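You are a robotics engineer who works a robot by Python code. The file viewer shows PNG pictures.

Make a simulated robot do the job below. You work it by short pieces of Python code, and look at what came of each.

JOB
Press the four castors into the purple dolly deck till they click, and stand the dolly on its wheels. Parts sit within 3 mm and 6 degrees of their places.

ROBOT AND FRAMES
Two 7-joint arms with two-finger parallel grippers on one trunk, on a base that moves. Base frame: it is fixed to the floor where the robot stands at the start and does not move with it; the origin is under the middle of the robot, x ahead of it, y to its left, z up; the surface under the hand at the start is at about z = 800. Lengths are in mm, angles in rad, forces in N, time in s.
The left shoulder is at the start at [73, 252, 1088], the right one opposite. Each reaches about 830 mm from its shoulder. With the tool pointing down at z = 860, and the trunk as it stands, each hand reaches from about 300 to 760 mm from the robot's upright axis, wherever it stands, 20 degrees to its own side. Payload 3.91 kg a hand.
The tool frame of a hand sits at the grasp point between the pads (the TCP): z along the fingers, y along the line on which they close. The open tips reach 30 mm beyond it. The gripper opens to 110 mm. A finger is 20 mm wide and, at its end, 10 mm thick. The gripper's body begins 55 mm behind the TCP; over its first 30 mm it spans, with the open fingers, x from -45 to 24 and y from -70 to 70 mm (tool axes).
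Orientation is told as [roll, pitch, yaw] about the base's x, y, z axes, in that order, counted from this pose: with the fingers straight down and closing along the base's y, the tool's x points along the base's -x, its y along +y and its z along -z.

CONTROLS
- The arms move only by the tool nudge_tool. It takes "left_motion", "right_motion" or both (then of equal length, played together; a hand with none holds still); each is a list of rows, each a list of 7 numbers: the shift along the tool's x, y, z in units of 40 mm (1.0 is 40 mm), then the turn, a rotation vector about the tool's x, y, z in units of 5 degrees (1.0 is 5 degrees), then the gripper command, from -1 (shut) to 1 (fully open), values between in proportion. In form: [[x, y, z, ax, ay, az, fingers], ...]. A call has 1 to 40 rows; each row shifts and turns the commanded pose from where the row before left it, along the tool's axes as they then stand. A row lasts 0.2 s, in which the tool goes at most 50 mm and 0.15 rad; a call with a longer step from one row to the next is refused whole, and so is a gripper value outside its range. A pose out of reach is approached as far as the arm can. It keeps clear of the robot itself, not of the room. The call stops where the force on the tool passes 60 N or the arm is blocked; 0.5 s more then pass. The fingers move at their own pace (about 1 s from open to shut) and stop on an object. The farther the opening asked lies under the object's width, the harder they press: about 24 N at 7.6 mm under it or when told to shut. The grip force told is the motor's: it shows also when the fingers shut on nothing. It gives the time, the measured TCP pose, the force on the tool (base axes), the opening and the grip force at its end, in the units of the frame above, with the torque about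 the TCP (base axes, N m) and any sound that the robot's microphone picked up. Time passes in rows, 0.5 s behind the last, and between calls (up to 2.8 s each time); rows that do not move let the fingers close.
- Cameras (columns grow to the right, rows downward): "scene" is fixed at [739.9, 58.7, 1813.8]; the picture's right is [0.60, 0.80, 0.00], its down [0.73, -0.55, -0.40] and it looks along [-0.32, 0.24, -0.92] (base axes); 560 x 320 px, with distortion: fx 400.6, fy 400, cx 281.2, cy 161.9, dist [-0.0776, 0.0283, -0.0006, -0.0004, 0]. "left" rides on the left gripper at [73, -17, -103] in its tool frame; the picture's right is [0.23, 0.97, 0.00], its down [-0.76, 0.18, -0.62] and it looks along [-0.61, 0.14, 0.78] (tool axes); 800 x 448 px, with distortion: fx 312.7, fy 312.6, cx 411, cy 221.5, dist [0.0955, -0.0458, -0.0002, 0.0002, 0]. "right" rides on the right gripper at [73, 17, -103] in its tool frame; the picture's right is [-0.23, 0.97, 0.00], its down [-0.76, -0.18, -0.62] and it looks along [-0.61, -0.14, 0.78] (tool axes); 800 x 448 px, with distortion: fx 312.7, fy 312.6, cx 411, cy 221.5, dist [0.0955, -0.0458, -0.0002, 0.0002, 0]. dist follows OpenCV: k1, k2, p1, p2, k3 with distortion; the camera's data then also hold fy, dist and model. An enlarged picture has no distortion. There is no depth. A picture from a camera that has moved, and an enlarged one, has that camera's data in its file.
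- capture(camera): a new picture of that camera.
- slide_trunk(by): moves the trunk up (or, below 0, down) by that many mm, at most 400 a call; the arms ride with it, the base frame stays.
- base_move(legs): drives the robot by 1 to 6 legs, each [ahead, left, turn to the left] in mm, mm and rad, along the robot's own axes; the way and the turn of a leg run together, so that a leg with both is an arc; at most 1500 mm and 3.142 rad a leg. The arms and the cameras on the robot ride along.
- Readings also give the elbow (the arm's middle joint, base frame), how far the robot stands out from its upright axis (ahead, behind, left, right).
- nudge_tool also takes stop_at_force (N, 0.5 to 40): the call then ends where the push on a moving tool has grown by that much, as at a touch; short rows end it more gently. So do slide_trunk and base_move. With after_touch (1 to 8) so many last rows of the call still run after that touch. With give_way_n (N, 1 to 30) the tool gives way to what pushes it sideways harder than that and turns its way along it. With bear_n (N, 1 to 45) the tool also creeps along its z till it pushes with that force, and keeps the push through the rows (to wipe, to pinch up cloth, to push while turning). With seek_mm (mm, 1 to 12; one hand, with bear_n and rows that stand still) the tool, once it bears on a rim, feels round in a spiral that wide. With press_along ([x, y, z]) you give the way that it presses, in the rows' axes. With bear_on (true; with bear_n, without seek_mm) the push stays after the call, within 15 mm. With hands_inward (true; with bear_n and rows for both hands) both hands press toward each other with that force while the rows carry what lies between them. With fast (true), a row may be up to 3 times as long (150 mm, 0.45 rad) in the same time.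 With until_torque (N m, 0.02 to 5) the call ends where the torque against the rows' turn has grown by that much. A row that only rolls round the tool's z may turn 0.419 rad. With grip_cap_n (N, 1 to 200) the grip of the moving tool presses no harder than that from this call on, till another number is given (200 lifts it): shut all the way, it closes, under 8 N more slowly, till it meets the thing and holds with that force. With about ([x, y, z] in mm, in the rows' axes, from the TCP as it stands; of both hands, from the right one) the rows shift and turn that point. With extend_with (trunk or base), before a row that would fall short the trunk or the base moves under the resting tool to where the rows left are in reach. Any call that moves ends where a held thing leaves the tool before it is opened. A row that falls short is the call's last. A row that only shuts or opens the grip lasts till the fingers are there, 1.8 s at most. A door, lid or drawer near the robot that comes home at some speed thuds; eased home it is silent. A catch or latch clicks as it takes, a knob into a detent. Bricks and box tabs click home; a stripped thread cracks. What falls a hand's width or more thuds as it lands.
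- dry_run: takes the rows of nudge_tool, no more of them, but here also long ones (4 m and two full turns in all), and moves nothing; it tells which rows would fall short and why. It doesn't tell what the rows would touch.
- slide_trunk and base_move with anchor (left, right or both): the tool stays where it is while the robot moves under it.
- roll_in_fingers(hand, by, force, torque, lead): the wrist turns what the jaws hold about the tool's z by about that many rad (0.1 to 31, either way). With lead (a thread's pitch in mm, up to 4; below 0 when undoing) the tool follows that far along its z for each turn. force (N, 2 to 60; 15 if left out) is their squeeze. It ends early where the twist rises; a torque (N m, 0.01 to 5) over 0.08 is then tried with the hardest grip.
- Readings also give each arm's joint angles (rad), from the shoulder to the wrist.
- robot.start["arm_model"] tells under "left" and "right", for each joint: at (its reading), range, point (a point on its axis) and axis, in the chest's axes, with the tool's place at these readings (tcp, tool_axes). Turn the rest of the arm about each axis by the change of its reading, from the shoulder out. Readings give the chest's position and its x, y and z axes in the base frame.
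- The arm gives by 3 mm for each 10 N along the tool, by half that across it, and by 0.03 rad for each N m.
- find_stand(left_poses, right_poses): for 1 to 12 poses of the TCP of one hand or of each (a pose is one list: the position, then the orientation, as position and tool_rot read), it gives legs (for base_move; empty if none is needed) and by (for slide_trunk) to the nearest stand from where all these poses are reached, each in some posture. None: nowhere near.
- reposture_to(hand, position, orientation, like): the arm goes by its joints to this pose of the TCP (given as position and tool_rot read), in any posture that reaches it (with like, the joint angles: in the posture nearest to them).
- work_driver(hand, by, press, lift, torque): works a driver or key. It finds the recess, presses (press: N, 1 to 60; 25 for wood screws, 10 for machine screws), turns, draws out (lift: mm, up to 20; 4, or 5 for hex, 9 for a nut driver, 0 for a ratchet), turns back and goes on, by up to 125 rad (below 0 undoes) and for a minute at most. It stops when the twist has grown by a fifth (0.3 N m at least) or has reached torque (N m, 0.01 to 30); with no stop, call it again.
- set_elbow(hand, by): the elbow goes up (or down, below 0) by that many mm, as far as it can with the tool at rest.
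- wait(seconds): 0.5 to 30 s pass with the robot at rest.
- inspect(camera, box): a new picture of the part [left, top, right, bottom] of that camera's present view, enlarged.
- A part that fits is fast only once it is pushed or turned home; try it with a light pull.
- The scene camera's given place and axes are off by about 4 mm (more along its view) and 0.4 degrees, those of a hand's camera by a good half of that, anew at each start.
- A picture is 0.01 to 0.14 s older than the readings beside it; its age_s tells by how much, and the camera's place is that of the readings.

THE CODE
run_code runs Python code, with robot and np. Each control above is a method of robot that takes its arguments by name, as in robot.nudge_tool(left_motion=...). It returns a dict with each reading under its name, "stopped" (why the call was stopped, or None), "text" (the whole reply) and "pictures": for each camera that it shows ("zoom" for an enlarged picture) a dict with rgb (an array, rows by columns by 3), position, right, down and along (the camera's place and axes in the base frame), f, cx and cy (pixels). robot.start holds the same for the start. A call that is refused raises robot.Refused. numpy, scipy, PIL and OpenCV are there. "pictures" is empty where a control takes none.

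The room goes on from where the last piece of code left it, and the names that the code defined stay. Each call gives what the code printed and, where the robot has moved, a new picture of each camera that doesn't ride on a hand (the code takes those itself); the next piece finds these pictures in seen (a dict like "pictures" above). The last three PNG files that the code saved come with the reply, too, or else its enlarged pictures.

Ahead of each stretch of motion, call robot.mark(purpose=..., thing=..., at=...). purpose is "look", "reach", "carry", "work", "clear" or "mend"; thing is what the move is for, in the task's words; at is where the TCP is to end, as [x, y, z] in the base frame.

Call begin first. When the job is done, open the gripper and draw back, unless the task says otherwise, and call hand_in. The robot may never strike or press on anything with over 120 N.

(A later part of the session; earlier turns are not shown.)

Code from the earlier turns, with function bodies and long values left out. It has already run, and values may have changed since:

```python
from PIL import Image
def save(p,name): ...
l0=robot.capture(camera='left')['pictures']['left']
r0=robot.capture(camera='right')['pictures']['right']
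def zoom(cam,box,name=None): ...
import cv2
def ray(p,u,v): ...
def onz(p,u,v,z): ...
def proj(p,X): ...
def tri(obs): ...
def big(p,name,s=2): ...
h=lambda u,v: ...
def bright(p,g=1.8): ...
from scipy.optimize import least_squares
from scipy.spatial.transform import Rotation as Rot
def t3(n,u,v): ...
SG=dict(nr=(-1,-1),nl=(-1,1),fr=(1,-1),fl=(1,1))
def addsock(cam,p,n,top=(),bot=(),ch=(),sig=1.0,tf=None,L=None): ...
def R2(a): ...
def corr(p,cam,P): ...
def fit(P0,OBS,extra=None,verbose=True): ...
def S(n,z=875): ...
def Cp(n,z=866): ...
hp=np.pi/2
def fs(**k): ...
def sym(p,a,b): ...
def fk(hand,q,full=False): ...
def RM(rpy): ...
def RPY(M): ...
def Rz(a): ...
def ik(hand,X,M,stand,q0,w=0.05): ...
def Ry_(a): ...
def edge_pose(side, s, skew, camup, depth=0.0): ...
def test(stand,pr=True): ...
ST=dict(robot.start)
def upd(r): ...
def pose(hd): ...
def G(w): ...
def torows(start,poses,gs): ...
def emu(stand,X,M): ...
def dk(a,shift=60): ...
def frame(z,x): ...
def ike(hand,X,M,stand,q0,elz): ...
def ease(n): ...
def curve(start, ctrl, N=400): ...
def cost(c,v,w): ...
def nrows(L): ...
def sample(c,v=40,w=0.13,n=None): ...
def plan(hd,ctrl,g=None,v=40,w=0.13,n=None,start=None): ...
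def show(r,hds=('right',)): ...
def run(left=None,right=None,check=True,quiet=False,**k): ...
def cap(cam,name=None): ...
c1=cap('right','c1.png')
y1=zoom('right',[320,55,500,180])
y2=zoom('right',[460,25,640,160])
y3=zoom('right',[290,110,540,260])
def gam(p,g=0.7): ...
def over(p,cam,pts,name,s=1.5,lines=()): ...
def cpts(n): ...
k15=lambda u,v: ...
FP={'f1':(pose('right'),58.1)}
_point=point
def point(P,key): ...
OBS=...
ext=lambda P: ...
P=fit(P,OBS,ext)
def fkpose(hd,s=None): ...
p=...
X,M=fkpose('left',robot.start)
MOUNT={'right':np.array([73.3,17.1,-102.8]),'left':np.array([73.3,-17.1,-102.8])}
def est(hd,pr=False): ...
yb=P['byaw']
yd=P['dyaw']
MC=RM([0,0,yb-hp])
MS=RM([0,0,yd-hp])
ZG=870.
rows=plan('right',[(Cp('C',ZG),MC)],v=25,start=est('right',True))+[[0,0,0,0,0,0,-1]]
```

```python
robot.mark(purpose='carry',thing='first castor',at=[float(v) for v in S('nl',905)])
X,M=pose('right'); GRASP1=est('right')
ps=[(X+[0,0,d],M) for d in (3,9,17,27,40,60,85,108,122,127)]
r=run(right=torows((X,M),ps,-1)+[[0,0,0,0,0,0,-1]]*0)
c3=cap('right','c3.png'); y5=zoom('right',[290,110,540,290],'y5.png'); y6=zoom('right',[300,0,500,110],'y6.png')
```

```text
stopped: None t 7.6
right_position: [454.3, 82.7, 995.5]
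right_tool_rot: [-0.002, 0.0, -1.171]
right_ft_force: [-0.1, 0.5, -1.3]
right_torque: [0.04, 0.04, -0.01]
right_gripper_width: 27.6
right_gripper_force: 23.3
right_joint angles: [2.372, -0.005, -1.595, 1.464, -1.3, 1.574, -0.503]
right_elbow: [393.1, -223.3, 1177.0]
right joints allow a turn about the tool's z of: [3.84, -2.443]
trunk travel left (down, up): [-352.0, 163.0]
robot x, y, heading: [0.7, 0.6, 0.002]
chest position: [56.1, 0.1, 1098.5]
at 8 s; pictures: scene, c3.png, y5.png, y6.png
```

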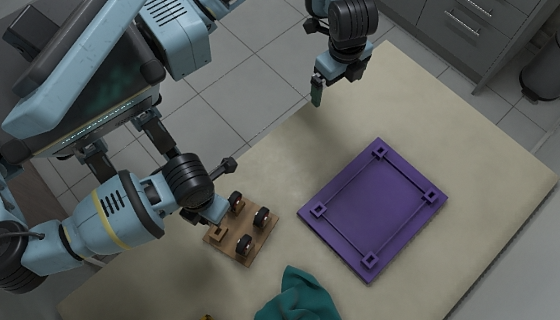

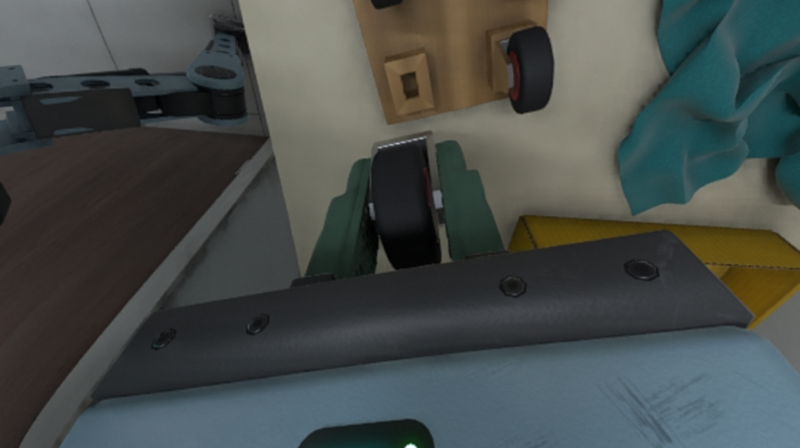

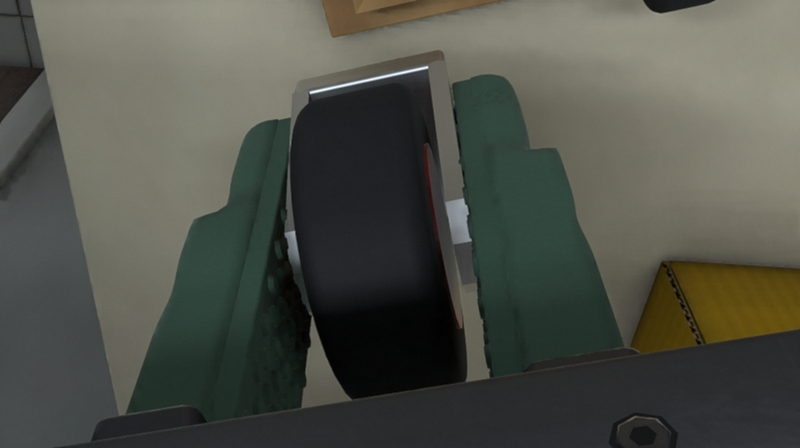

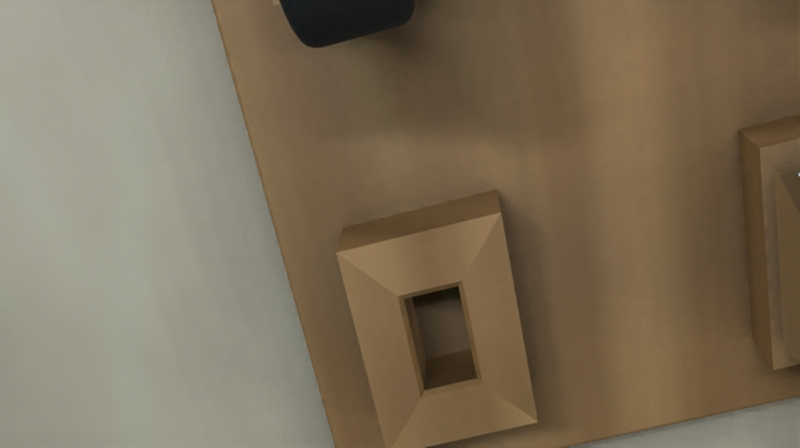

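```python
r=upd(robot.base_move(legs=[[109.,534.,0.108]])); show(r,('left','right'))
c4=cap('right','c4.png')
```

```text
stopped: stopped in leg 1: the held thing left the tool; the commanded pose is now the measured one t 11.1
left_position: [434.2, 643.5, 1101.9]
left_tool_rot: [0.001, 0.0, 0.033]
left_ft_force: [-0.3, -0.8, 0.5]
left_torque: [0.03, 0.01, 0.03]
left_gripper_width: 109.6
left_gripper_force: 0.0
left_joint angles: [0.36, 2.005, 0.45, 1.778, 2.047, -1.716, 0.38]
left_elbow: [141.2, 725.9, 1233.8]
right_position: [483.7, 266.9, 995.3]
right_tool_rot: [0.001, 0.0, -1.139]
right_ft_force: [0.8, -0.9, -0.2]
right_torque: [0.05, 0.02, 0.02]
right_gripper_width: 0.0
right_gripper_force: 18.5
right_joint angles: [2.372, -0.005, -1.595, 1.464, -1.3, 1.574, -0.503]
right_elbow: [435.4, -35.2, 1175.5]
trunk travel left (down, up): [-353.0, 161.0]
robot x, y, heading: [34.3, 170.6, 0.029]
chest position: [89.3, 170.8, 1100.5]
heard: thud
stopped in leg 1: the held thing left the tool; the commanded pose is now the measured one
at 11 s; pictures: scene, c4.png
```

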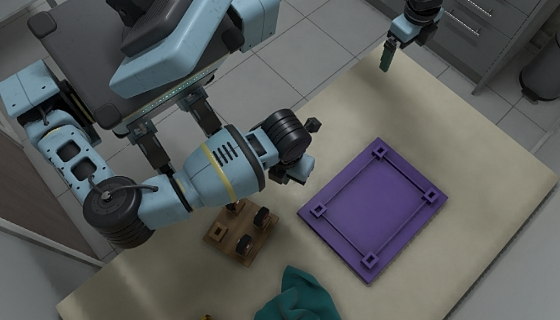

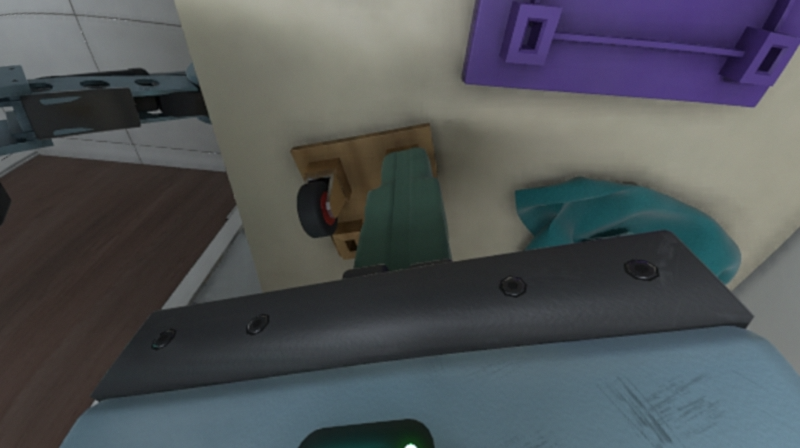

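```python
l1=cap('left','l1.png')
q1=zoom('scene',[130,110,370,290]);Image.fromarray(cv2.resize(gam(q1),None,fx=2,fy=2,interpolation=cv2.INTER_CUBIC)).save('q1.png')
q2=zoom('right',[230,90,560,290]);Image.fromarray(gam(q2)).save('q2.png')
```

```text
at 11 s; pictures: l1.png, q1.png, q2.png
```

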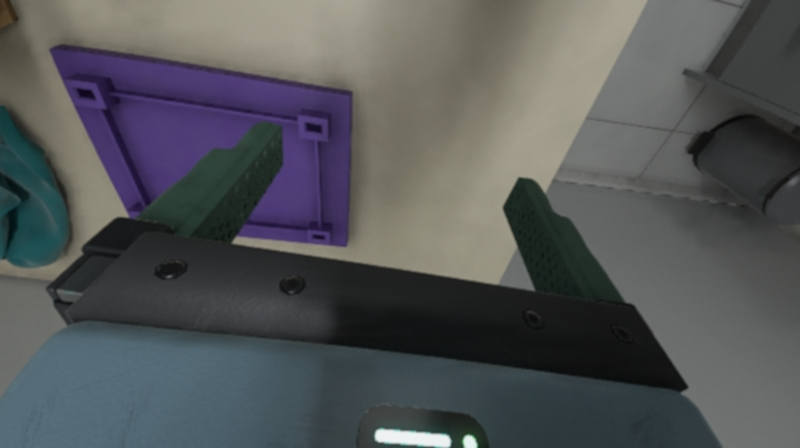

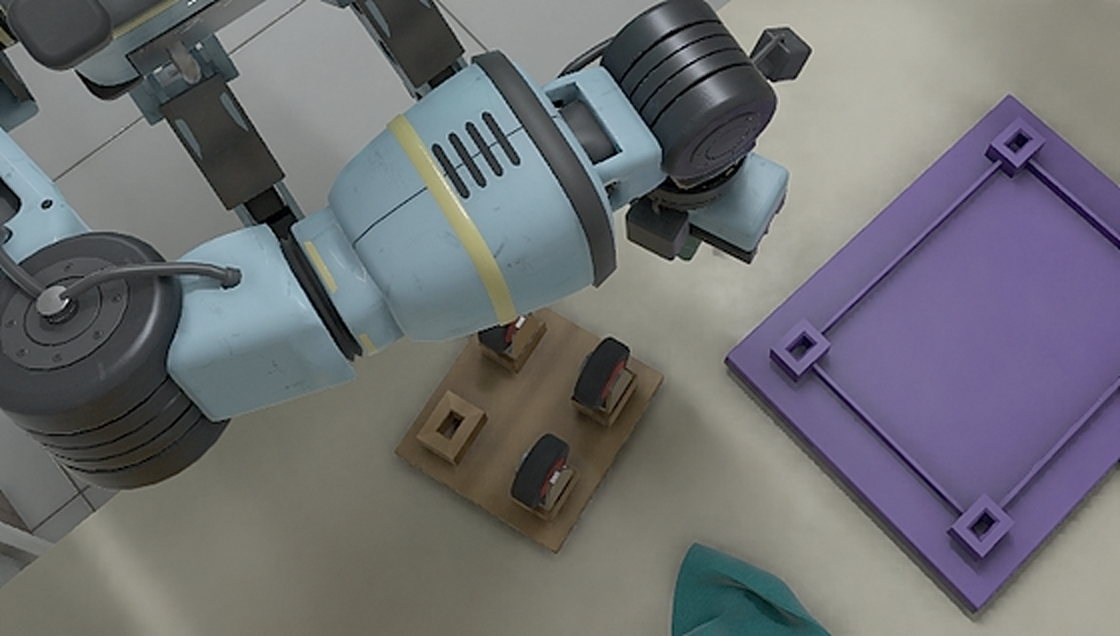

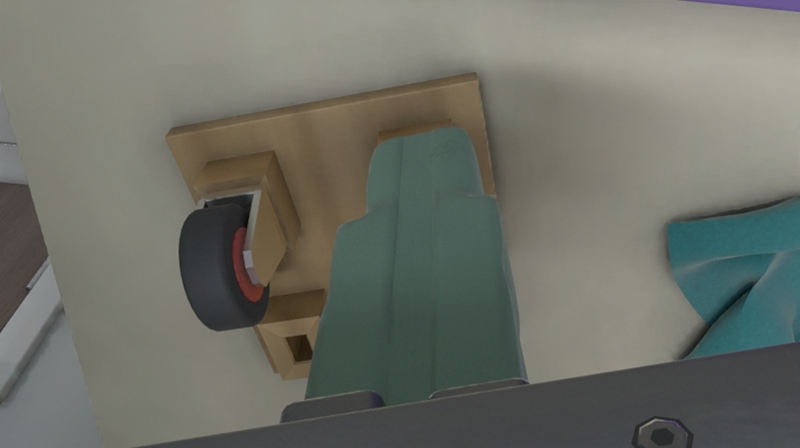

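```python
s1=cap('scene')
def ortho(p,cam,z=804,x0=200,x1=1000,y0=-400,y1=950,res=2.5):
    xs=np.arange(x1,x0,-res); ys=np.arange(y1,y0,-res); Y,X=np.meshgrid(ys,xs)
    pts=np.c_[X.ravel(),Y.ravel(),np.full(X.size,z)]; q=corr(p,cam,P)
    uv=proj(q,pts).astype(np.float32); d=pts-q['position']; cs=(d@q['along'])/np.linalg.norm(d,axis=1); uv[cs<0.52]=-10
    return cv2.remap(gam(p),uv[:,0].reshape(X.shape),uv[:,1].reshape(X.shape),cv2.INTER_LINEAR)
o=[ortho(s1,'scene'),ortho(c4,'right'),ortho(l1,'left')]
Image.fromarray(np.vstack([np.hstack(o[:2]),np.hstack([o[2],(np.mean(o,0)).astype(np.uint8)])])).save('ortho.png')
Image.fromarray(cv2.resize(gam(s1),None,fx=2.2,fy=2.2,interpolation=cv2.INTER_CUBIC)).save('s1.png')
```

```text
at 11 s; pictures: ortho.png, s1.png
```

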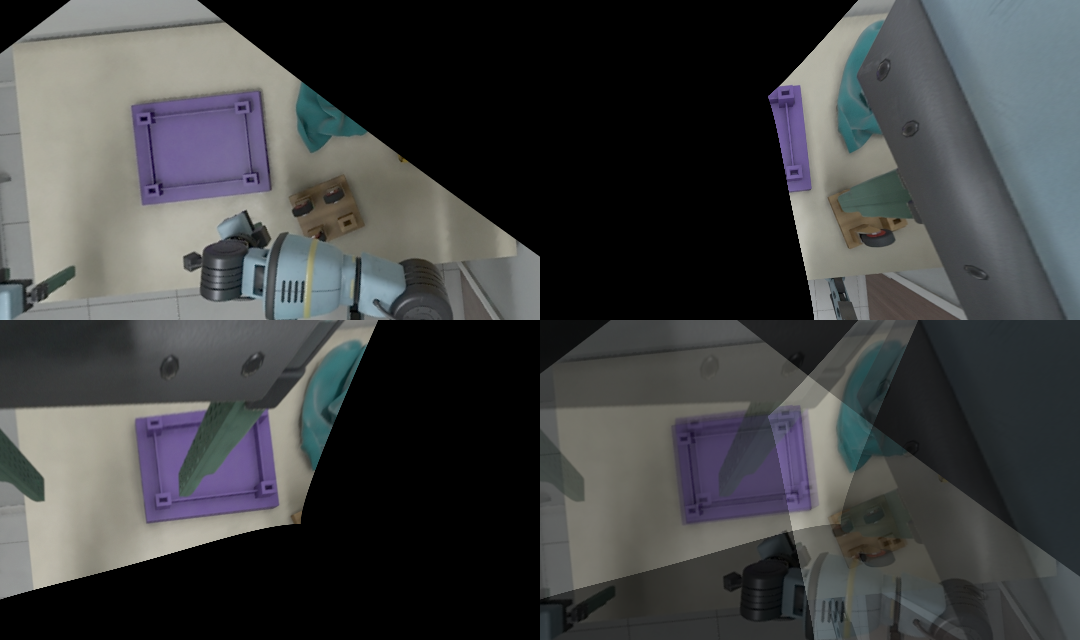

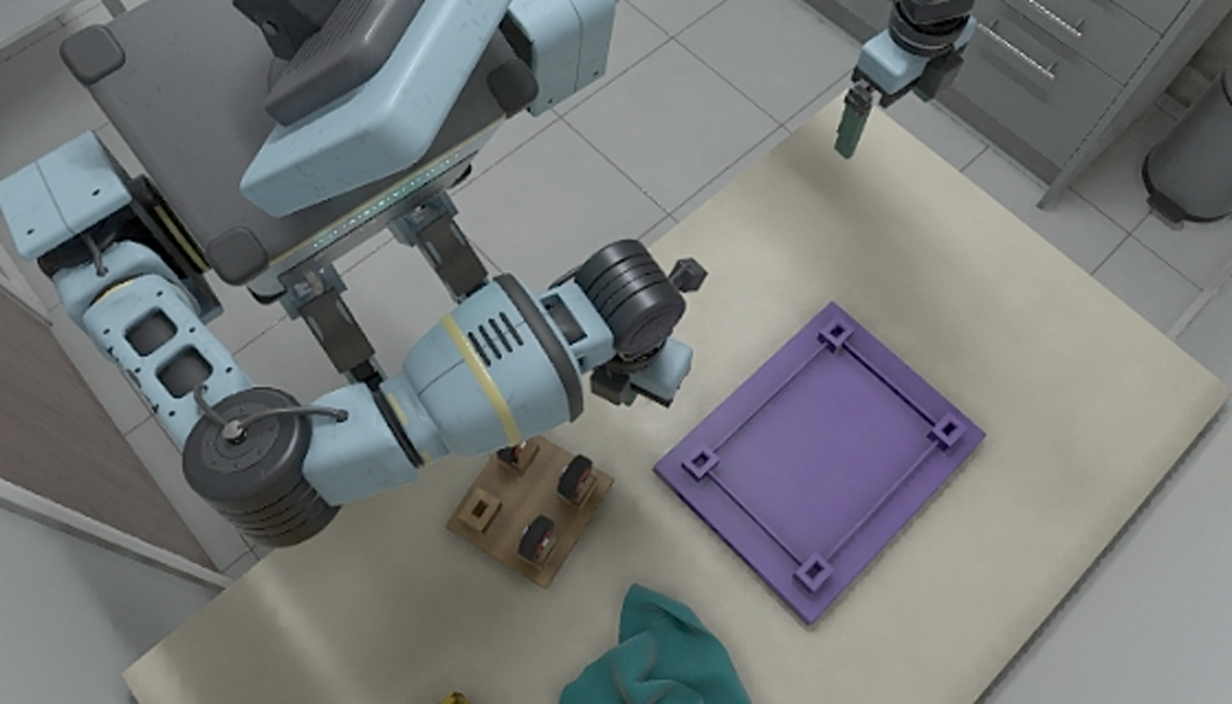

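```python
X,M=pose('right')
robot.mark(purpose='mend',thing='dropped castor',at=[455.,405.,985.])
r=run(right=plan('right',[([455,405,985],M)],G(90),v=35))
c5=cap('right','c5.png')
```

```text
Traceback (most recent call last):
  File "code27", line 4, in <module>
    r=run(right=plan('right',[([455,405,985],M)],G(90),v=35))
  File "code18", line 43, in run
    if 'every row is in reach' not in t: raise RuntimeError(t)
                                         ^^^^^^^^^^^^^^^^^^^^^
RuntimeError: right hand would fall short: row 4, 5, 6, 7, 8 (row 4: the arm would meet the robot's body; short by 9.0 mm and 0.0 rad; no clear posture reaches the last pose from here; it does with the base 71.0 mm ahead and 71.0 to the left; it does with the tool turned by [0.471, 0.227, 0.0] rad about the base axes; with extend_with the robot looks for a place from which the rows are in reach)
at 11 s; pictures: scene
```

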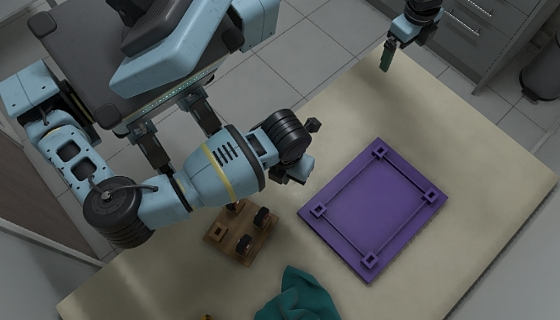

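```python
robot.mark(purpose='mend',thing='dropped castor',at=[485.,315.,985.])
r=run(right=plan('right',[([485,315,985],RM([0,0,-2.0]))],G(90),v=35))
c5=cap('right','c5.png')
```

```text
stopped: None t 13.5
right_position: [486.2, 314.1, 986.0]
right_tool_rot: [-0.005, -0.004, -1.997]
right_ft_force: [0.1, 1.0, -0.3]
right_torque: [0.03, 0.01, 0.0]
right_gripper_width: 89.6
right_gripper_force: 0.0
right_joint angles: [2.393, -0.157, -1.656, 1.279, -1.253, 1.534, 0.307]
right_elbow: [424.3, 16.8, 1180.3]
right joints allow a turn about the tool's z of: [0.873, -3.316]
trunk travel left (down, up): [-353.0, 161.0]
robot x, y, heading: [34.3, 170.7, 0.029]
chest position: [89.6, 172.0, 1097.9]
at 13 s; pictures: scene, c5.png
```

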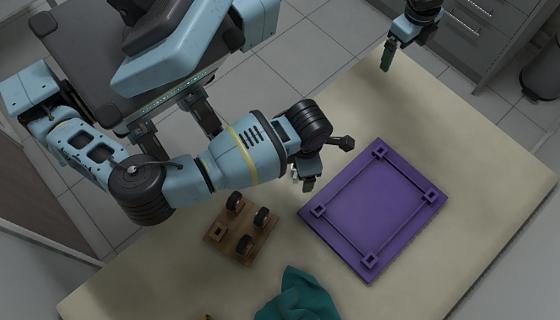

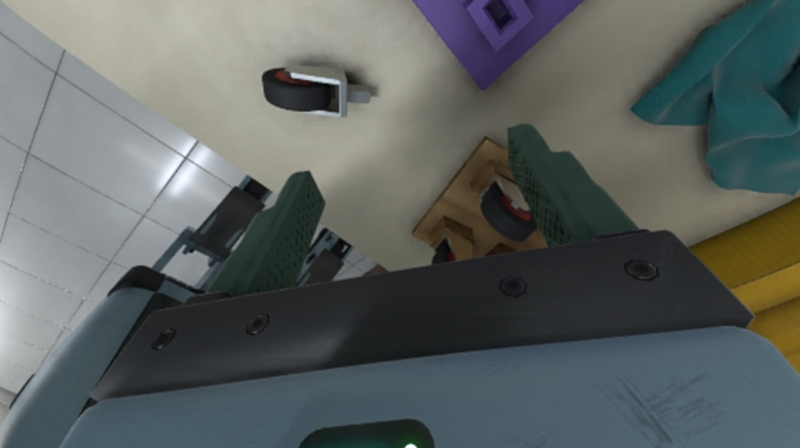

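```python
w1=zoom('right',[245,45,395,135]); over(w1,'right',[],'w1.png')
w2=zoom('scene',[250,148,343,201]); over(w2,'scene',[],'w2.png',2)
for uv in [(264,85),(298,90),(345,92),(376,93)]: print(uv,onz(corr(c5,'right',P),*uv,828))
```

```text
(264, 85) [396.9 385.7 828. ]
(298, 90) [414.7 368.  828. ]
(345, 92) [442.9 345.1 828. ]
(376, 93) [461.8 329.8 828. ]
at 13 s; pictures: w1.png, w2.png
```

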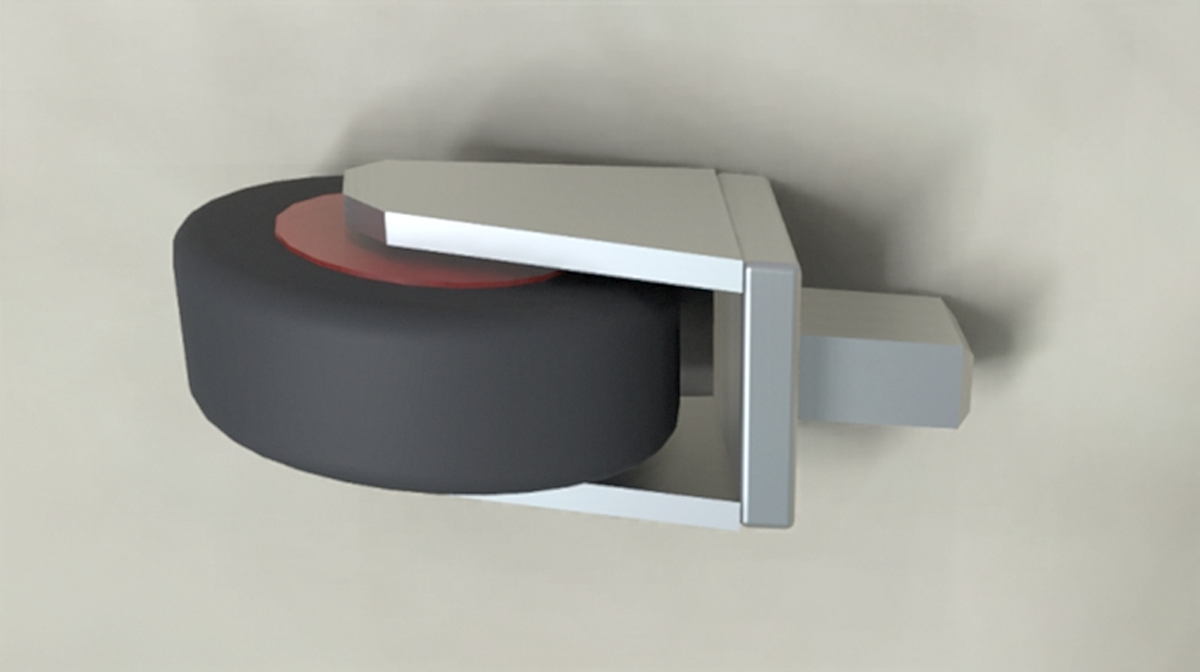

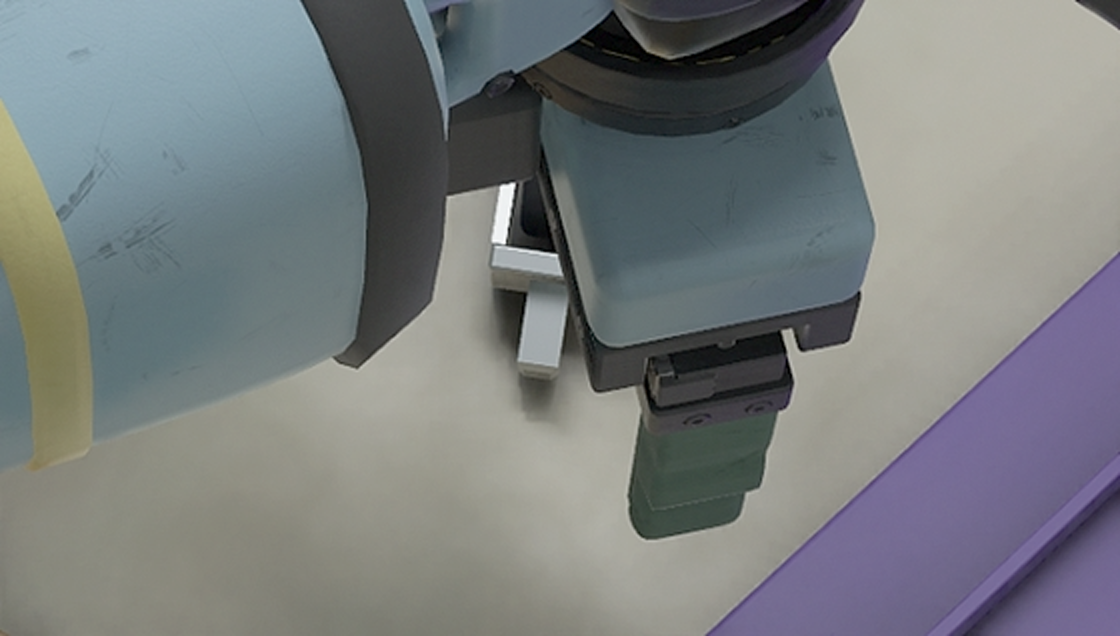

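```python
k2=lambda u,v:((u+0.5)/2-0.5,(v+0.5)/2-0.5)
# castor frame: z toward wheel, y = upper side when lying, x = y cross z
CD=dict(hx=14,hy=15,t=5,sx=4.7,sy=8,sl=18,fy=9,fz=39,ty=3.5,tz=43)
def cpt(C,kind,a,b):
    return np.array({'b0':[a*C['hx'],b*C['hy'],0],'b1':[a*C['hx'],b*C['hy'],C['t']],'st':[a*C['sx'],b*C['sy'],-C['sl']],'sh':[a*C['hx'],b*C['fy'],C['fz']],'tp':[a*C['hx'],b*C['ty'],C['tz']]}[kind])
def lying(C):
    s=np.array([np.cos(C['az']),np.sin(C['az']),0]); z=-s*np.cos(C['el'])+np.array([0,0,1])*np.sin(C['el']); y=s*np.sin(C['el'])+np.array([0,0,1])*np.cos(C['el'])
    return np.array([C['x'],C['y'],C['z']]),np.stack([np.cross(y,z),y,z],1)
CD.update(x=445,y=343,z=818,az=-0.7,el=0.33,dz=832.8)
print(lying(CD)[1][:,0])
W1=corr(w1,'right',P);W2=corr(w2,'scene',P);Y2=corr(y2,'right',P)
# near side in w1 faces +x+y = -x_c
co=[(W1,k15(802,264),'b0',-1,1),(W1,k15(794,529),'b0',1,1),(W1,k15(769,175),'b0',-1,-1),(W1,k15(743,260),'b1',-1,1),(W1,k15(739,530),'b1',1,1),(W1,k15(715,169),'b1',-1,-1),
(W1,k15(964,345),'st',-1,1),(W1,k15(959,428),'st',1,1),(W1,k15(941,296),'st',-1,-1),(W1,k15(385,211),'sh',-1,1),(W1,k15(388,159),'sh',-1,-1),(W1,k15(343,192),'tp',-1,1),(W1,k15(345,170),'tp',-1,-1),
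(W2,k2(490,265),'b0',1,1),(W2,k2(492,244),'b1',1,1),(W2,k2(517,361),'st',1,1),(W2,k2(557,368),'st',-1,1)]
cd=[(k15(412,183),'b1',-1,1),(k15(490,328),'sh',-1,1),(k15(500,388),'tp',-1,1),(k15(501,460),'tp',-1,-1),(k15(493,488),'sh',-1,-1),(k15(402,176),'b0',-1,1)]
ks=list(CD)
def res(x):
    C=dict(zip(ks,x)); o,M=lying(C); r=[]
    for p,uv,k,a,b in co: r+=list((proj(p,o+M@cpt(C,k,a,b))[0]-uv)/(1.5 if p is W1 else 3))
    for uv,k,a,b in cd: r+=list((proj(Y2,np.array(Cp('D',C['dz']))+Rz(yb)@cpt(C,k,a,b))[0]-uv)/3)
    r+=[(C['hx']-14)/0.2,((o+M@cpt(C,'b0',0,-1))[2]-803.6)/1.5]
    return r
s=least_squares(res,[CD[k] for k in ks]); CD=dict(zip(ks,s.x)); print({k:round(v,3) for k,v in CD.items()}); print(np.round(s.fun,1))
oc,Mc=lying(CD)
def wheel(o,M,R=25,zc=33,hw=7.5): 
    t=np.linspace(0,2*np.pi,60); return [o+(M@np.stack([np.full(60,x),R*np.cos(t),zc+R*np.sin(t)])).T for x in(-hw,hw)]
over(w1,'right',[oc+Mc@cpt(CD,k,a,b) for k in('b0','b1','st','sh','tp') for a in(-1,1) for b in(-1,1)],'w1.png',lines=wheel(oc,Mc,26,35))
```

```text
[-0.6 -0.8  0. ]
{'hx': np.float64(14.039), 'hy': np.float64(15.483), 't': np.float64(5.881), 'sx': np.float64(4.613), 'sy': np.float64(7.876), 'sl': np.float64(18.811), 'fy': np.float64(8.967), 'fz': np.float64(40.058), 'ty': np.float64(3.928), 'tz': np.float64(44.108), 'x': np.float64(437.364), 'y': np.float64(342.942), 'z': np.float64(813.868), 'az': np.float64(-0.813), 'el': np.float64(0.275), 'dz': np.float64(832.638)}
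[-0.1  0.   0.1  0.6 -0.2  0.   0.1 -0.2  0.3 -0.9 -0.1  0.6  0.3 -0.1
 -0.1  0.4  0.2  0.5  0.4  0.1 -0.4 -0.   0.1  0.2 -0.1 -0.2  1.4 -0.5
  1.7 -1.4  1.7 -0.9  1.9 -1.  -0.5  0.8 -0.1  0.3  0.1  0.3 -0.   0.
 -0.5  0.3 -0.8 -0.2  0.2 -3.1]
at 13 s; pictures: w1.png
```

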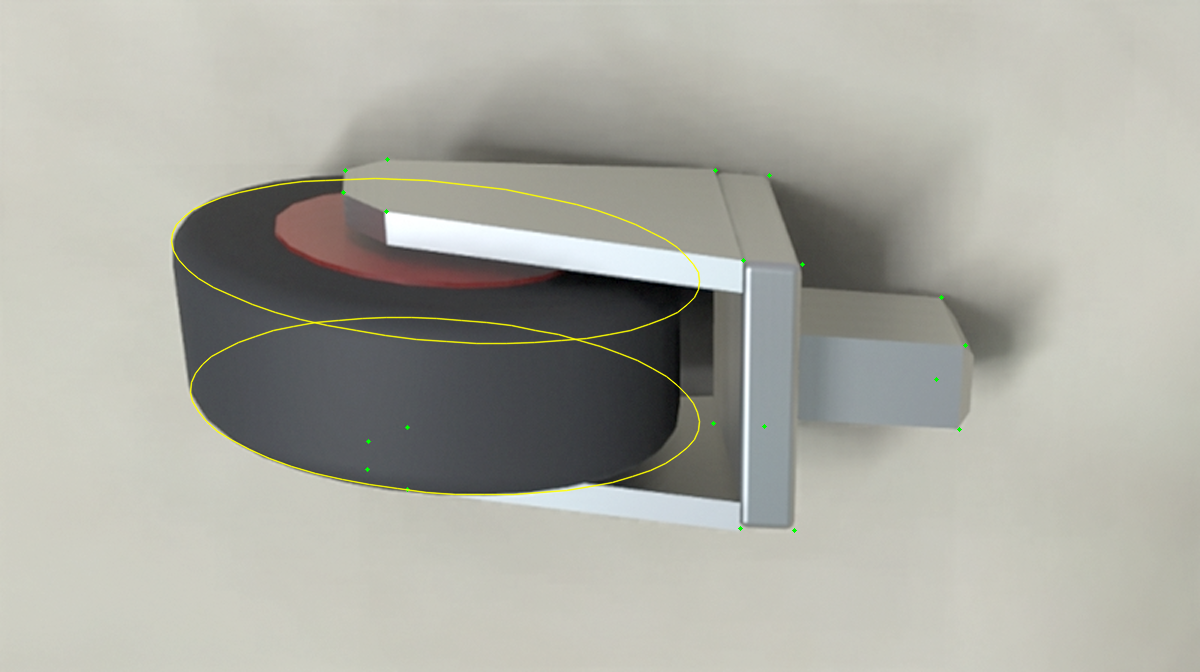

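```python
def grasp_c(beta,zc=28,d=13):
    z=np.array([0,-np.sin(beta),-np.cos(beta)]); x=np.array([0,-np.cos(beta),np.sin(beta)])
    return np.array([0,0,zc])+z*(d-30),np.stack([x,np.cross(z,x),z],1)
D=Rz(yd); ex,ey,ez=D.T
Mup=Rz(yd+np.pi)   # castor upright, its y toward -ey
for al in (15,25,35,45):
    be=np.pi/2-CD['el']-np.radians(al); gx,gM=grasp_c(be)
    Xg,Mg=oc+Mc@gx,Mc@gM
    Xs,Ms=np.array(S('nr',P['zt']))+Mup@gx,Mup@gM
    seq=[(Xg-Mg[:,2]*35+[0,0,30],Mg),(Xg,Mg),(Xg+[0,0,40],Mg),(Xs+[0,0,45],Ms),(Xs,Ms)]
    print(al,Xg,np.round(RPY(Mg),2).tolist(),robot.dry_run(right_motion=torows(pose('right'),seq,0))['text'])
```

```text
15 [415.8 365.7 837.9] [0.0, -0.26, -0.81] right hand would fall short: row 1, 2, 3, 4 (row 1: the arm would meet the robot's body; short by 93.0 mm and 0.873 rad; another posture of the arm reaches the last pose; with extend_with the robot looks for a place from which the rows are in reach)
25 [413.9 367.7 836.9] [0.0, -0.44, -0.81] right hand would fall short: row 1, 2, 3, 4 (row 1: the arm would meet the robot's body; short by 113.0 mm and 1.03 rad; another posture of the arm reaches the last pose; with extend_with the robot looks for a place from which the rows are in reach)
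35 [412.1 369.6 835.4] [0.0, -0.61, -0.81] right hand would fall short: row 1, 2, 3, 4 (row 1: the arm would meet the robot's body; short by 124.0 mm and 1.134 rad; another posture of the arm reaches the last pose; with extend_with the robot looks for a place from which the rows are in reach)
45 [410.6 371.2 833.5] [-0.0, -0.79, -0.81] right hand would fall short: row 1, 2, 3, 4 (row 1: the arm would meet the robot's body; short by 139.0 mm and 1.257 rad; another posture of the arm reaches the last pose; with extend_with the robot looks for a place from which the rows are in reach)
at 13 s; pictures: scene
```

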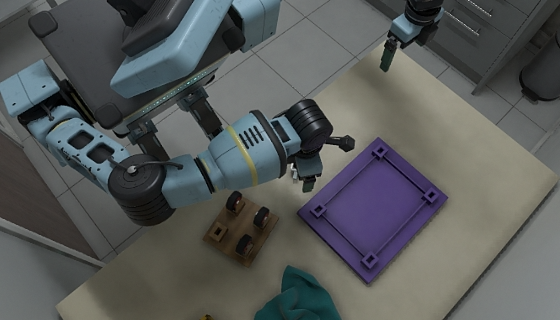

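```python
def emu(stand,X,M):
    c=np.array(ST['robot x, y, heading'],float); B=Rz(c[2])@Rz(stand[2]).T
    return np.r_[c[:2],0]+B@(np.array(X,float)-np.r_[stand[:2],0]),B@M
for stand in ([34,300,0.03],[34,380,0.03],[50,380,0.06],[30,450,0.03],[0,400,0.0],[40,450,0.11]):
  for al in (30,40,48):
    be=np.pi/2-CD['el']-np.radians(al); gx,gM=grasp_c(be)
    Xg,Mg=oc+Mc@gx,Mc@gM
    Xs,Ms=np.array(S('nl',P['zt']))+Mup@gx,Mup@gM
    seq=[(Xg+[0,0,60],Mg),(Xg,Mg),(Xg+[0,0,40],Mg),(Xs+[0,0,45],Ms),(Xs,Ms)]
    print(stand,al,robot.dry_run(right_motion=torows(pose('right'),[emu(stand,*s) for s in seq],0))['text'][:170])
```

```text
[34, 300, 0.03] 30 every row is in reach
[34, 300, 0.03] 40 right hand would fall short: row 1, 3 (row 1: the arm would meet the robot's body; short by 13.0 mm and 0.122 rad; another posture of the arm reaches the last pose; with 
[34, 300, 0.03] 48 right hand would fall short: row 1, 2, 3, 4 (row 1: the arm would meet the robot's body; short by 70.0 mm and 0.716 rad; another posture of the arm reaches the last pose;
[34, 380, 0.03] 30 every row is in reach
[34, 380, 0.03] 40 every row is in reach
[34, 380, 0.03] 48 every row is in reach
[50, 380, 0.06] 30 every row is in reach
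[50, 380, 0.06] 40 every row is in reach
[50, 380, 0.06] 48 every row is in reach
[30, 450, 0.03] 30 every row is in reach
[30, 450, 0.03] 40 every row is in reach
[30, 450, 0.03] 48 every row is in reach
[0, 400, 0.0] 30 every row is in reach
[0, 400, 0.0] 40 every row is in reach
[0, 400, 0.0] 48 every row is in reach
[40, 450, 0.11] 30 every row is in reach
[40, 450, 0.11] 40 every row is in reach
[40, 450, 0.11] 48 every row is in reach
at 13 s; pictures: scene
```

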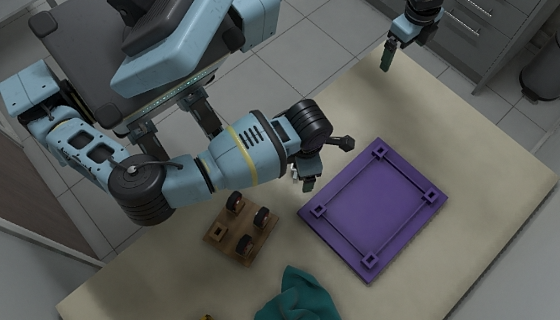

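```python
for stand in ([70,480,0.06],[60,490,0.08],[60,470,0.11],[75,450,0.11],[50,500,0.11]):
  for al in (30,38,45):
    be=np.pi/2-CD['el']-np.radians(al); gx,gM=grasp_c(be)
    Xg,Mg=oc+Mc@gx,Mc@gM
    Xs,Ms=np.array(S('fl',P['zt']))+Mup@gx,Mup@gM
    seq=[(Xg+[0,0,60],Mg),(Xg,Mg),(Xg+[0,0,50],Mg),(Xs+[0,0,45],Ms),(Xs,Ms),(Xs+[0,-30,70],Ms),(Cp('B',950),MC),(Cp('B',870),MC),(S('nl',900),MS),(Cp('A',950),MC),(Cp('A',870),MC),(S('nr',900),MS),(Cp('D',870),MC),(S('fr',930),MS),(S('fr',880),MS)]
    sh=np.r_[stand[:2],0]+Rz(stand[2])@[73,-252,1088]
    print(stand,al,[round(np.linalg.norm(x-m[:,2]*190-sh)) for x,m in(seq[0],seq[1],seq[4],seq[-1],(S('fl',882),MS))],robot.dry_run(right_motion=torows(pose('right'),[emu(stand,*s) for s in seq],0))['text'][:170])
```

```text
[70, 480, 0.06] 30 [281, 293, 602, 585, 645] every row is in reach
[70, 480, 0.06] 38 [285, 300, 605, 585, 645] every row is in reach
[70, 480, 0.06] 45 [292, 310, 610, 585, 645] every row is in reach
[60, 490, 0.08] 30 [276, 288, 603, 588, 643] every row is in reach
[60, 490, 0.08] 38 [279, 295, 606, 588, 643] every row is in reach
[60, 490, 0.08] 45 [285, 303, 610, 588, 643] every row is in reach
[60, 470, 0.11] 30 [283, 295, 601, 584, 646] every row is in reach
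[60, 470, 0.11] 38 [288, 303, 605, 584, 646] every row is in reach
[60, 470, 0.11] 45 [295, 312, 610, 584, 646] every row is in reach
[75, 450, 0.11] 30 [289, 301, 594, 573, 644] right hand would fall short: row 11 (row 11: joint 4 at its end (1 is at the shoulder); short by 80.0 mm and 0.0 rad; another posture of the arm reaches the last pose; wi
[75, 450, 0.11] 38 [296, 310, 599, 573, 644] right hand would fall short: row 11 (row 11: joint 4 at its end (1 is at the shoulder); short by 80.0 mm and 0.0 rad; another posture of the arm reaches the last pose; wi
[75, 450, 0.11] 45 [304, 321, 604, 573, 644] right hand would fall short: row 11 (row 11: joint 4 at its end (1 is at the shoulder); short by 80.0 mm and 0.0 rad; another posture of the arm reaches the last pose; wi
[50, 500, 0.11] 30 [269, 281, 601, 589, 639] every row is in reach
[50, 500, 0.11] 38 [271, 287, 604, 589, 639] every row is in reach
[50, 500, 0.11] 45 [277, 295, 608, 589, 639] every row is in reach
at 13 s; pictures: scene
```

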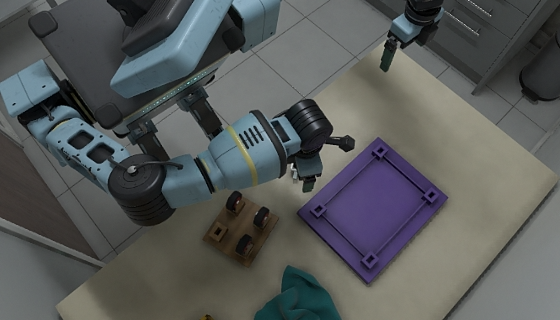

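```python
al=38; be=np.pi/2-CD['el']-np.radians(al); gx,gM=grasp_c(be); Xg,Mg=oc+Mc@gx,Mc@gM
robot.mark(purpose='mend',thing='dropped castor',at=[float(v) for v in Xg])
r=upd(robot.base_move(legs=[[45.,312.,0.051]],anchor='right')); show(r,('left','right'))
c6=cap('right'); over(c6,'right',[oc+Mc@cpt(CD,k,a,b) for k in('b0','st','tp') for a in(-1,1) for b in(-1,1)],'c6.png')
```

```text
stopped: None t 20.4
left_position: [425.9, 985.0, 1101.3]
left_tool_rot: [-0.001, 0.0, 0.1]
left_ft_force: [-0.9, 0.1, -1.6]
left_torque: [-0.03, -0.03, 0.02]
left_gripper_width: 109.6
left_gripper_force: 0.0
left_joint angles: [0.36, 2.005, 0.45, 1.78, 2.047, -1.714, 0.38]
left_elbow: [128.9, 1042.4, 1233.4]
right_position: [486.6, 323.0, 986.5]
right_tool_rot: [-0.004, -0.003, -1.981]
right_ft_force: [0.1, 0.2, 0.3]
right_torque: [0.0, -0.01, 0.03]
right_gripper_width: 89.6
right_gripper_force: 0.1
right_joint angles: [2.466, 0.883, -1.703, 2.171, -1.293, 1.567, 0.211]
right_elbow: [398.2, 27.7, 1168.5]
trunk travel left (down, up): [-353.0, 161.0]
robot x, y, heading: [58.9, 485.5, 0.099]
chest position: [112.3, 491.1, 1099.4]
at 20 s; pictures: scene, c6.png
```

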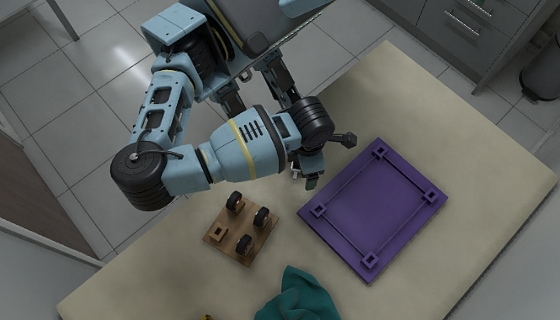

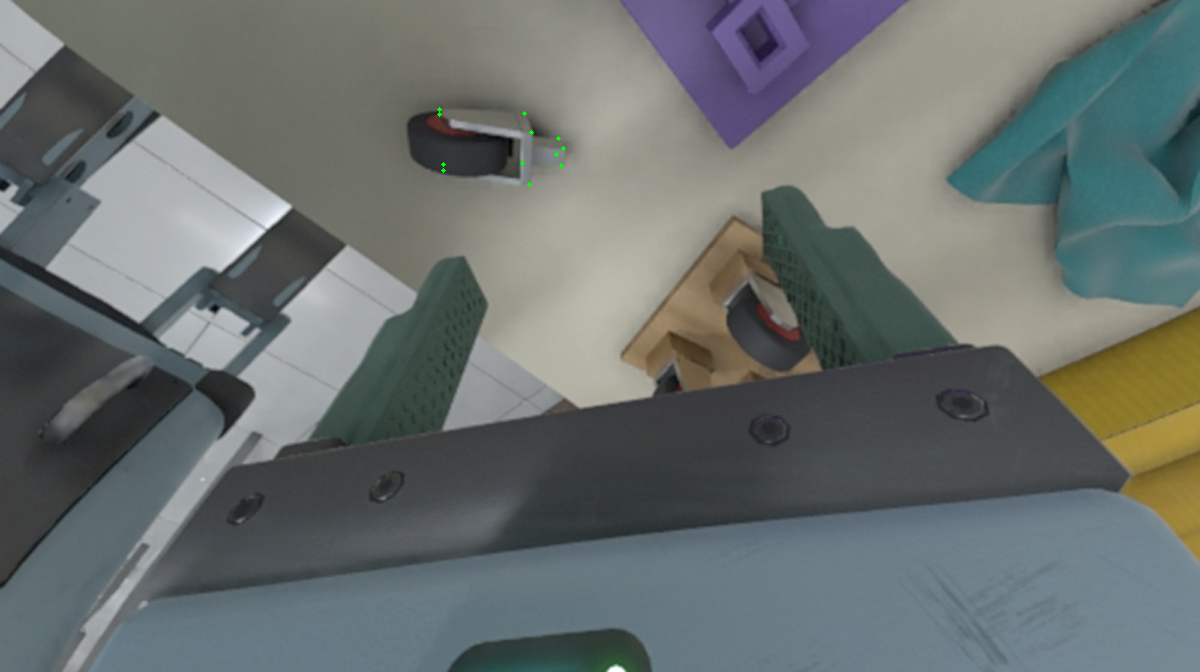

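```python
r=run(right=plan('right',[(Xg+[8,-8,80],Mg),(Xg+[0,0,45],Mg)],G(56),start=est('right')))
c7=cap('right'); over(c7,'right',[oc+Mc@cpt(CD,k,a,b) for k in('b0','st','tp') for a in(-1,1) for b in(-1,1)],'c7.png')
u,v=proj(c7,oc+Mc@[0,0,25])[0]; print(u,v)
w3=zoom('right',[int(u-110),max(0,int(v-62)),int(u+110),max(0,int(v-62))+124]); over(w3,'right',[oc+Mc@cpt(CD,k,a,b) for k in('b0','b1','sh','tp') for a in(-1,1) for b in(-1,1)],'w3.png',lines=wheel(oc,Mc,25,36))
```

```text
stopped: None t 23.7
right_position: [413.8, 368.5, 879.9]
right_tool_rot: [0.006, -0.667, -0.818]
right_ft_force: [0.8, -0.3, 0.1]
right_torque: [0.02, 0.02, 0.01]
right_gripper_width: 55.9
right_gripper_force: 0.1
right_joint angles: [2.463, 0.206, -2.082, 2.423, -1.709, 1.688, -0.065]
right_elbow: [471.6, 230.4, 1190.8]
right joints allow a turn about the tool's z of: [3.142, -2.967]
trunk travel left (down, up): [-353.0, 161.0]
robot x, y, heading: [59.0, 485.5, 0.099]
chest position: [113.3, 491.2, 1097.6]
397.50054025058785 101.50134337689705
at 24 s; pictures: scene, c7.png, w3.png
```

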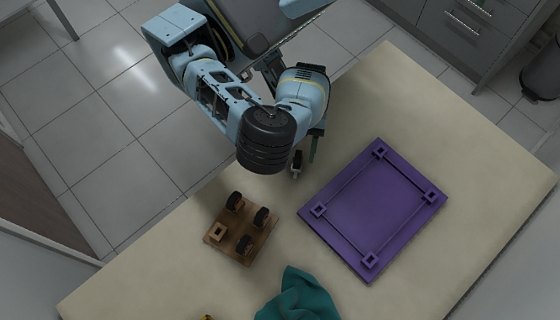

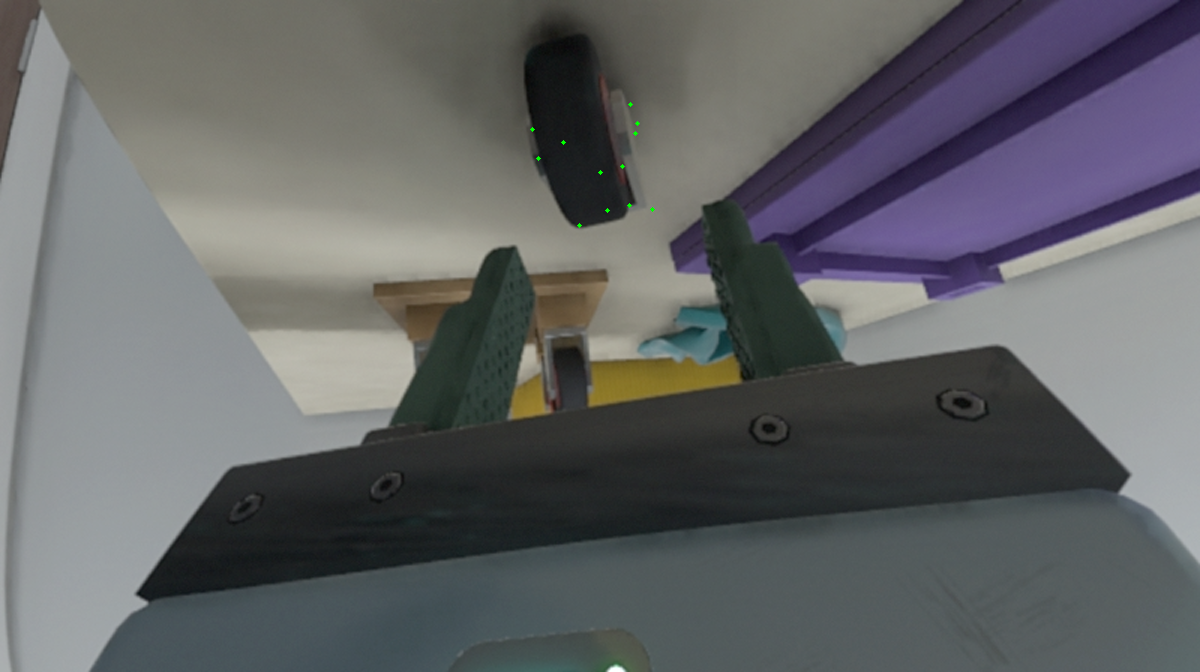

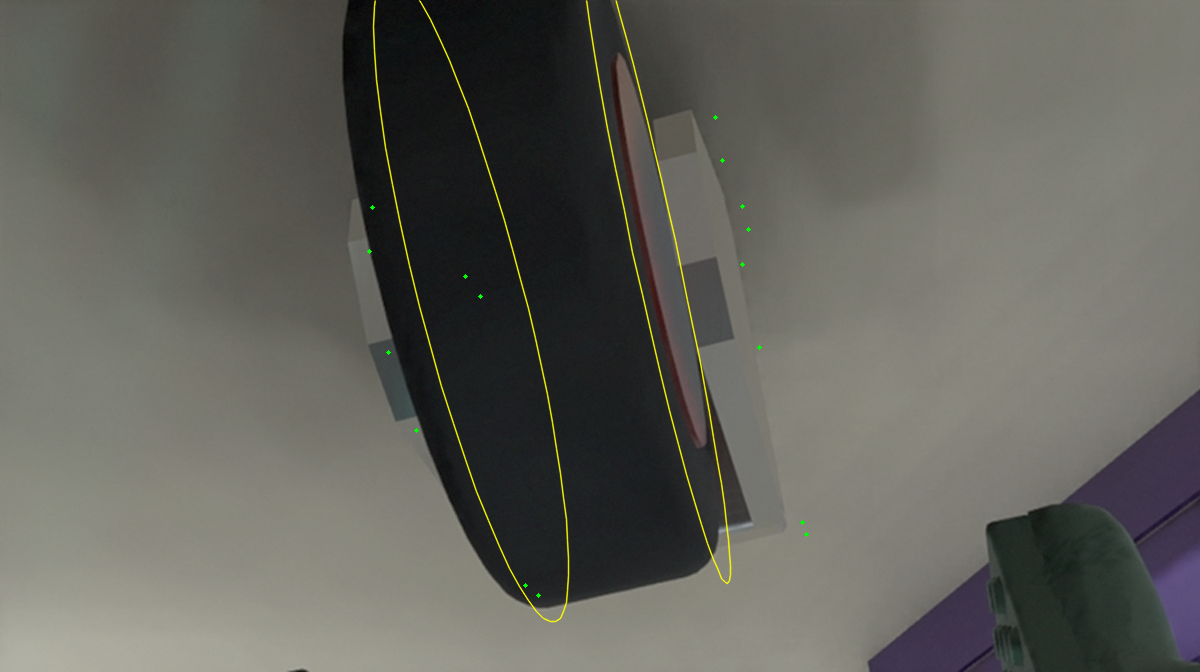

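```python
def fitc(p,pts,o0,M0,st=3,sr=1.0,cam='right'):
    q=corr(p,cam,P)
    def res(x):
        o=o0+x[:3]; M=M0@Rot.from_rotvec(x[3:]).as_matrix(); r=[]
        for uv,k,a,b in pts: r+=list((proj(q,o+M@cpt(CD,k,a,b))[0]-uv)/1.5)
        return np.r_[r,x[:3]/st,x[3:]/np.radians(sr)]
    s=least_squares(res,np.zeros(6)); print('d',s.x[:3],np.degrees(s.x[3:]),'res',s.fun[:-6])
    return o0+s.x[:3],M0@Rot.from_rotvec(s.x[3:]).as_matrix()
oc2,Mc2=fitc(w3,[(k15(692,109),'sh',-1,-1),(k15(697,151),'tp',-1,-1),(k15(717,256),'tp',-1,1),(k15(735,338),'sh',-1,1),(k15(787,527),'b0',-1,1),(k15(352,200),'sh',1,-1),(k15(348,243),'tp',1,-1),(k15(368,344),'tp',1,1),(k15(395,422),'sh',1,1)],oc,Mc,2,1)
Xg,Mg=oc2+Mc2@gx,Mc@gM
print(Xg,[ (Xg+Mg@[x,0,30])[2] for x in(-10,10)])
Xe,Me=est('right',True)
Xcam=c7['position']-Me@MOUNT['right']
rows=plan('right',[(Xg,Mg)],v=15,start=((Xe+Xcam)/2,Me))+[[0,0,0,0,0,0,-1]]
r=run(right=rows)
c8=cap('right','c8.png'); w4=zoom('right',[290,110,540,290]); over(w4,'right',[oc2+Mc2@cpt(CD,k,a,b) for k in('b0','sh','tp') for a in(-1,1) for b in(-1,1)],'w4.png')
```

```text
d [-1.  -1.4 -1.4] [0.1 0.  0.1] res [-0.1  0.3  0.3  0.5  0.2 -0.4  0.2 -0.1  0.3 -0.1 -0.3  0.  -0.2  0.3
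 -0.4 -0.2  0.1 -0.4]
[410.6 368.8 833.4] [np.float64(815.9594649547089), np.float64(803.6462354481957)]
est [413.8 368.5 879.9] [413.9 368.9 878.7] [413.  369.  878.6]
stopped: None t 25.9
right_position: [410.8, 370.1, 833.3]
right_tool_rot: [-0.005, -0.659, -0.813]
right_ft_force: [0.5, -0.5, -0.4]
right_torque: [0.01, -0.02, -0.01]
right_gripper_width: 27.7
right_gripper_force: 24.3
right_joint angles: [2.353, 0.159, -2.169, 2.375, -1.819, 1.667, -0.016]
right_elbow: [483.3, 247.6, 1155.8]
right joints allow a turn about the tool's z of: [3.142, -2.967]
trunk travel left (down, up): [-353.0, 161.0]
robot x, y, heading: [59.0, 485.5, 0.099]
chest position: [113.1, 491.2, 1097.7]
at 26 s; pictures: scene, c8.png, w4.png
```

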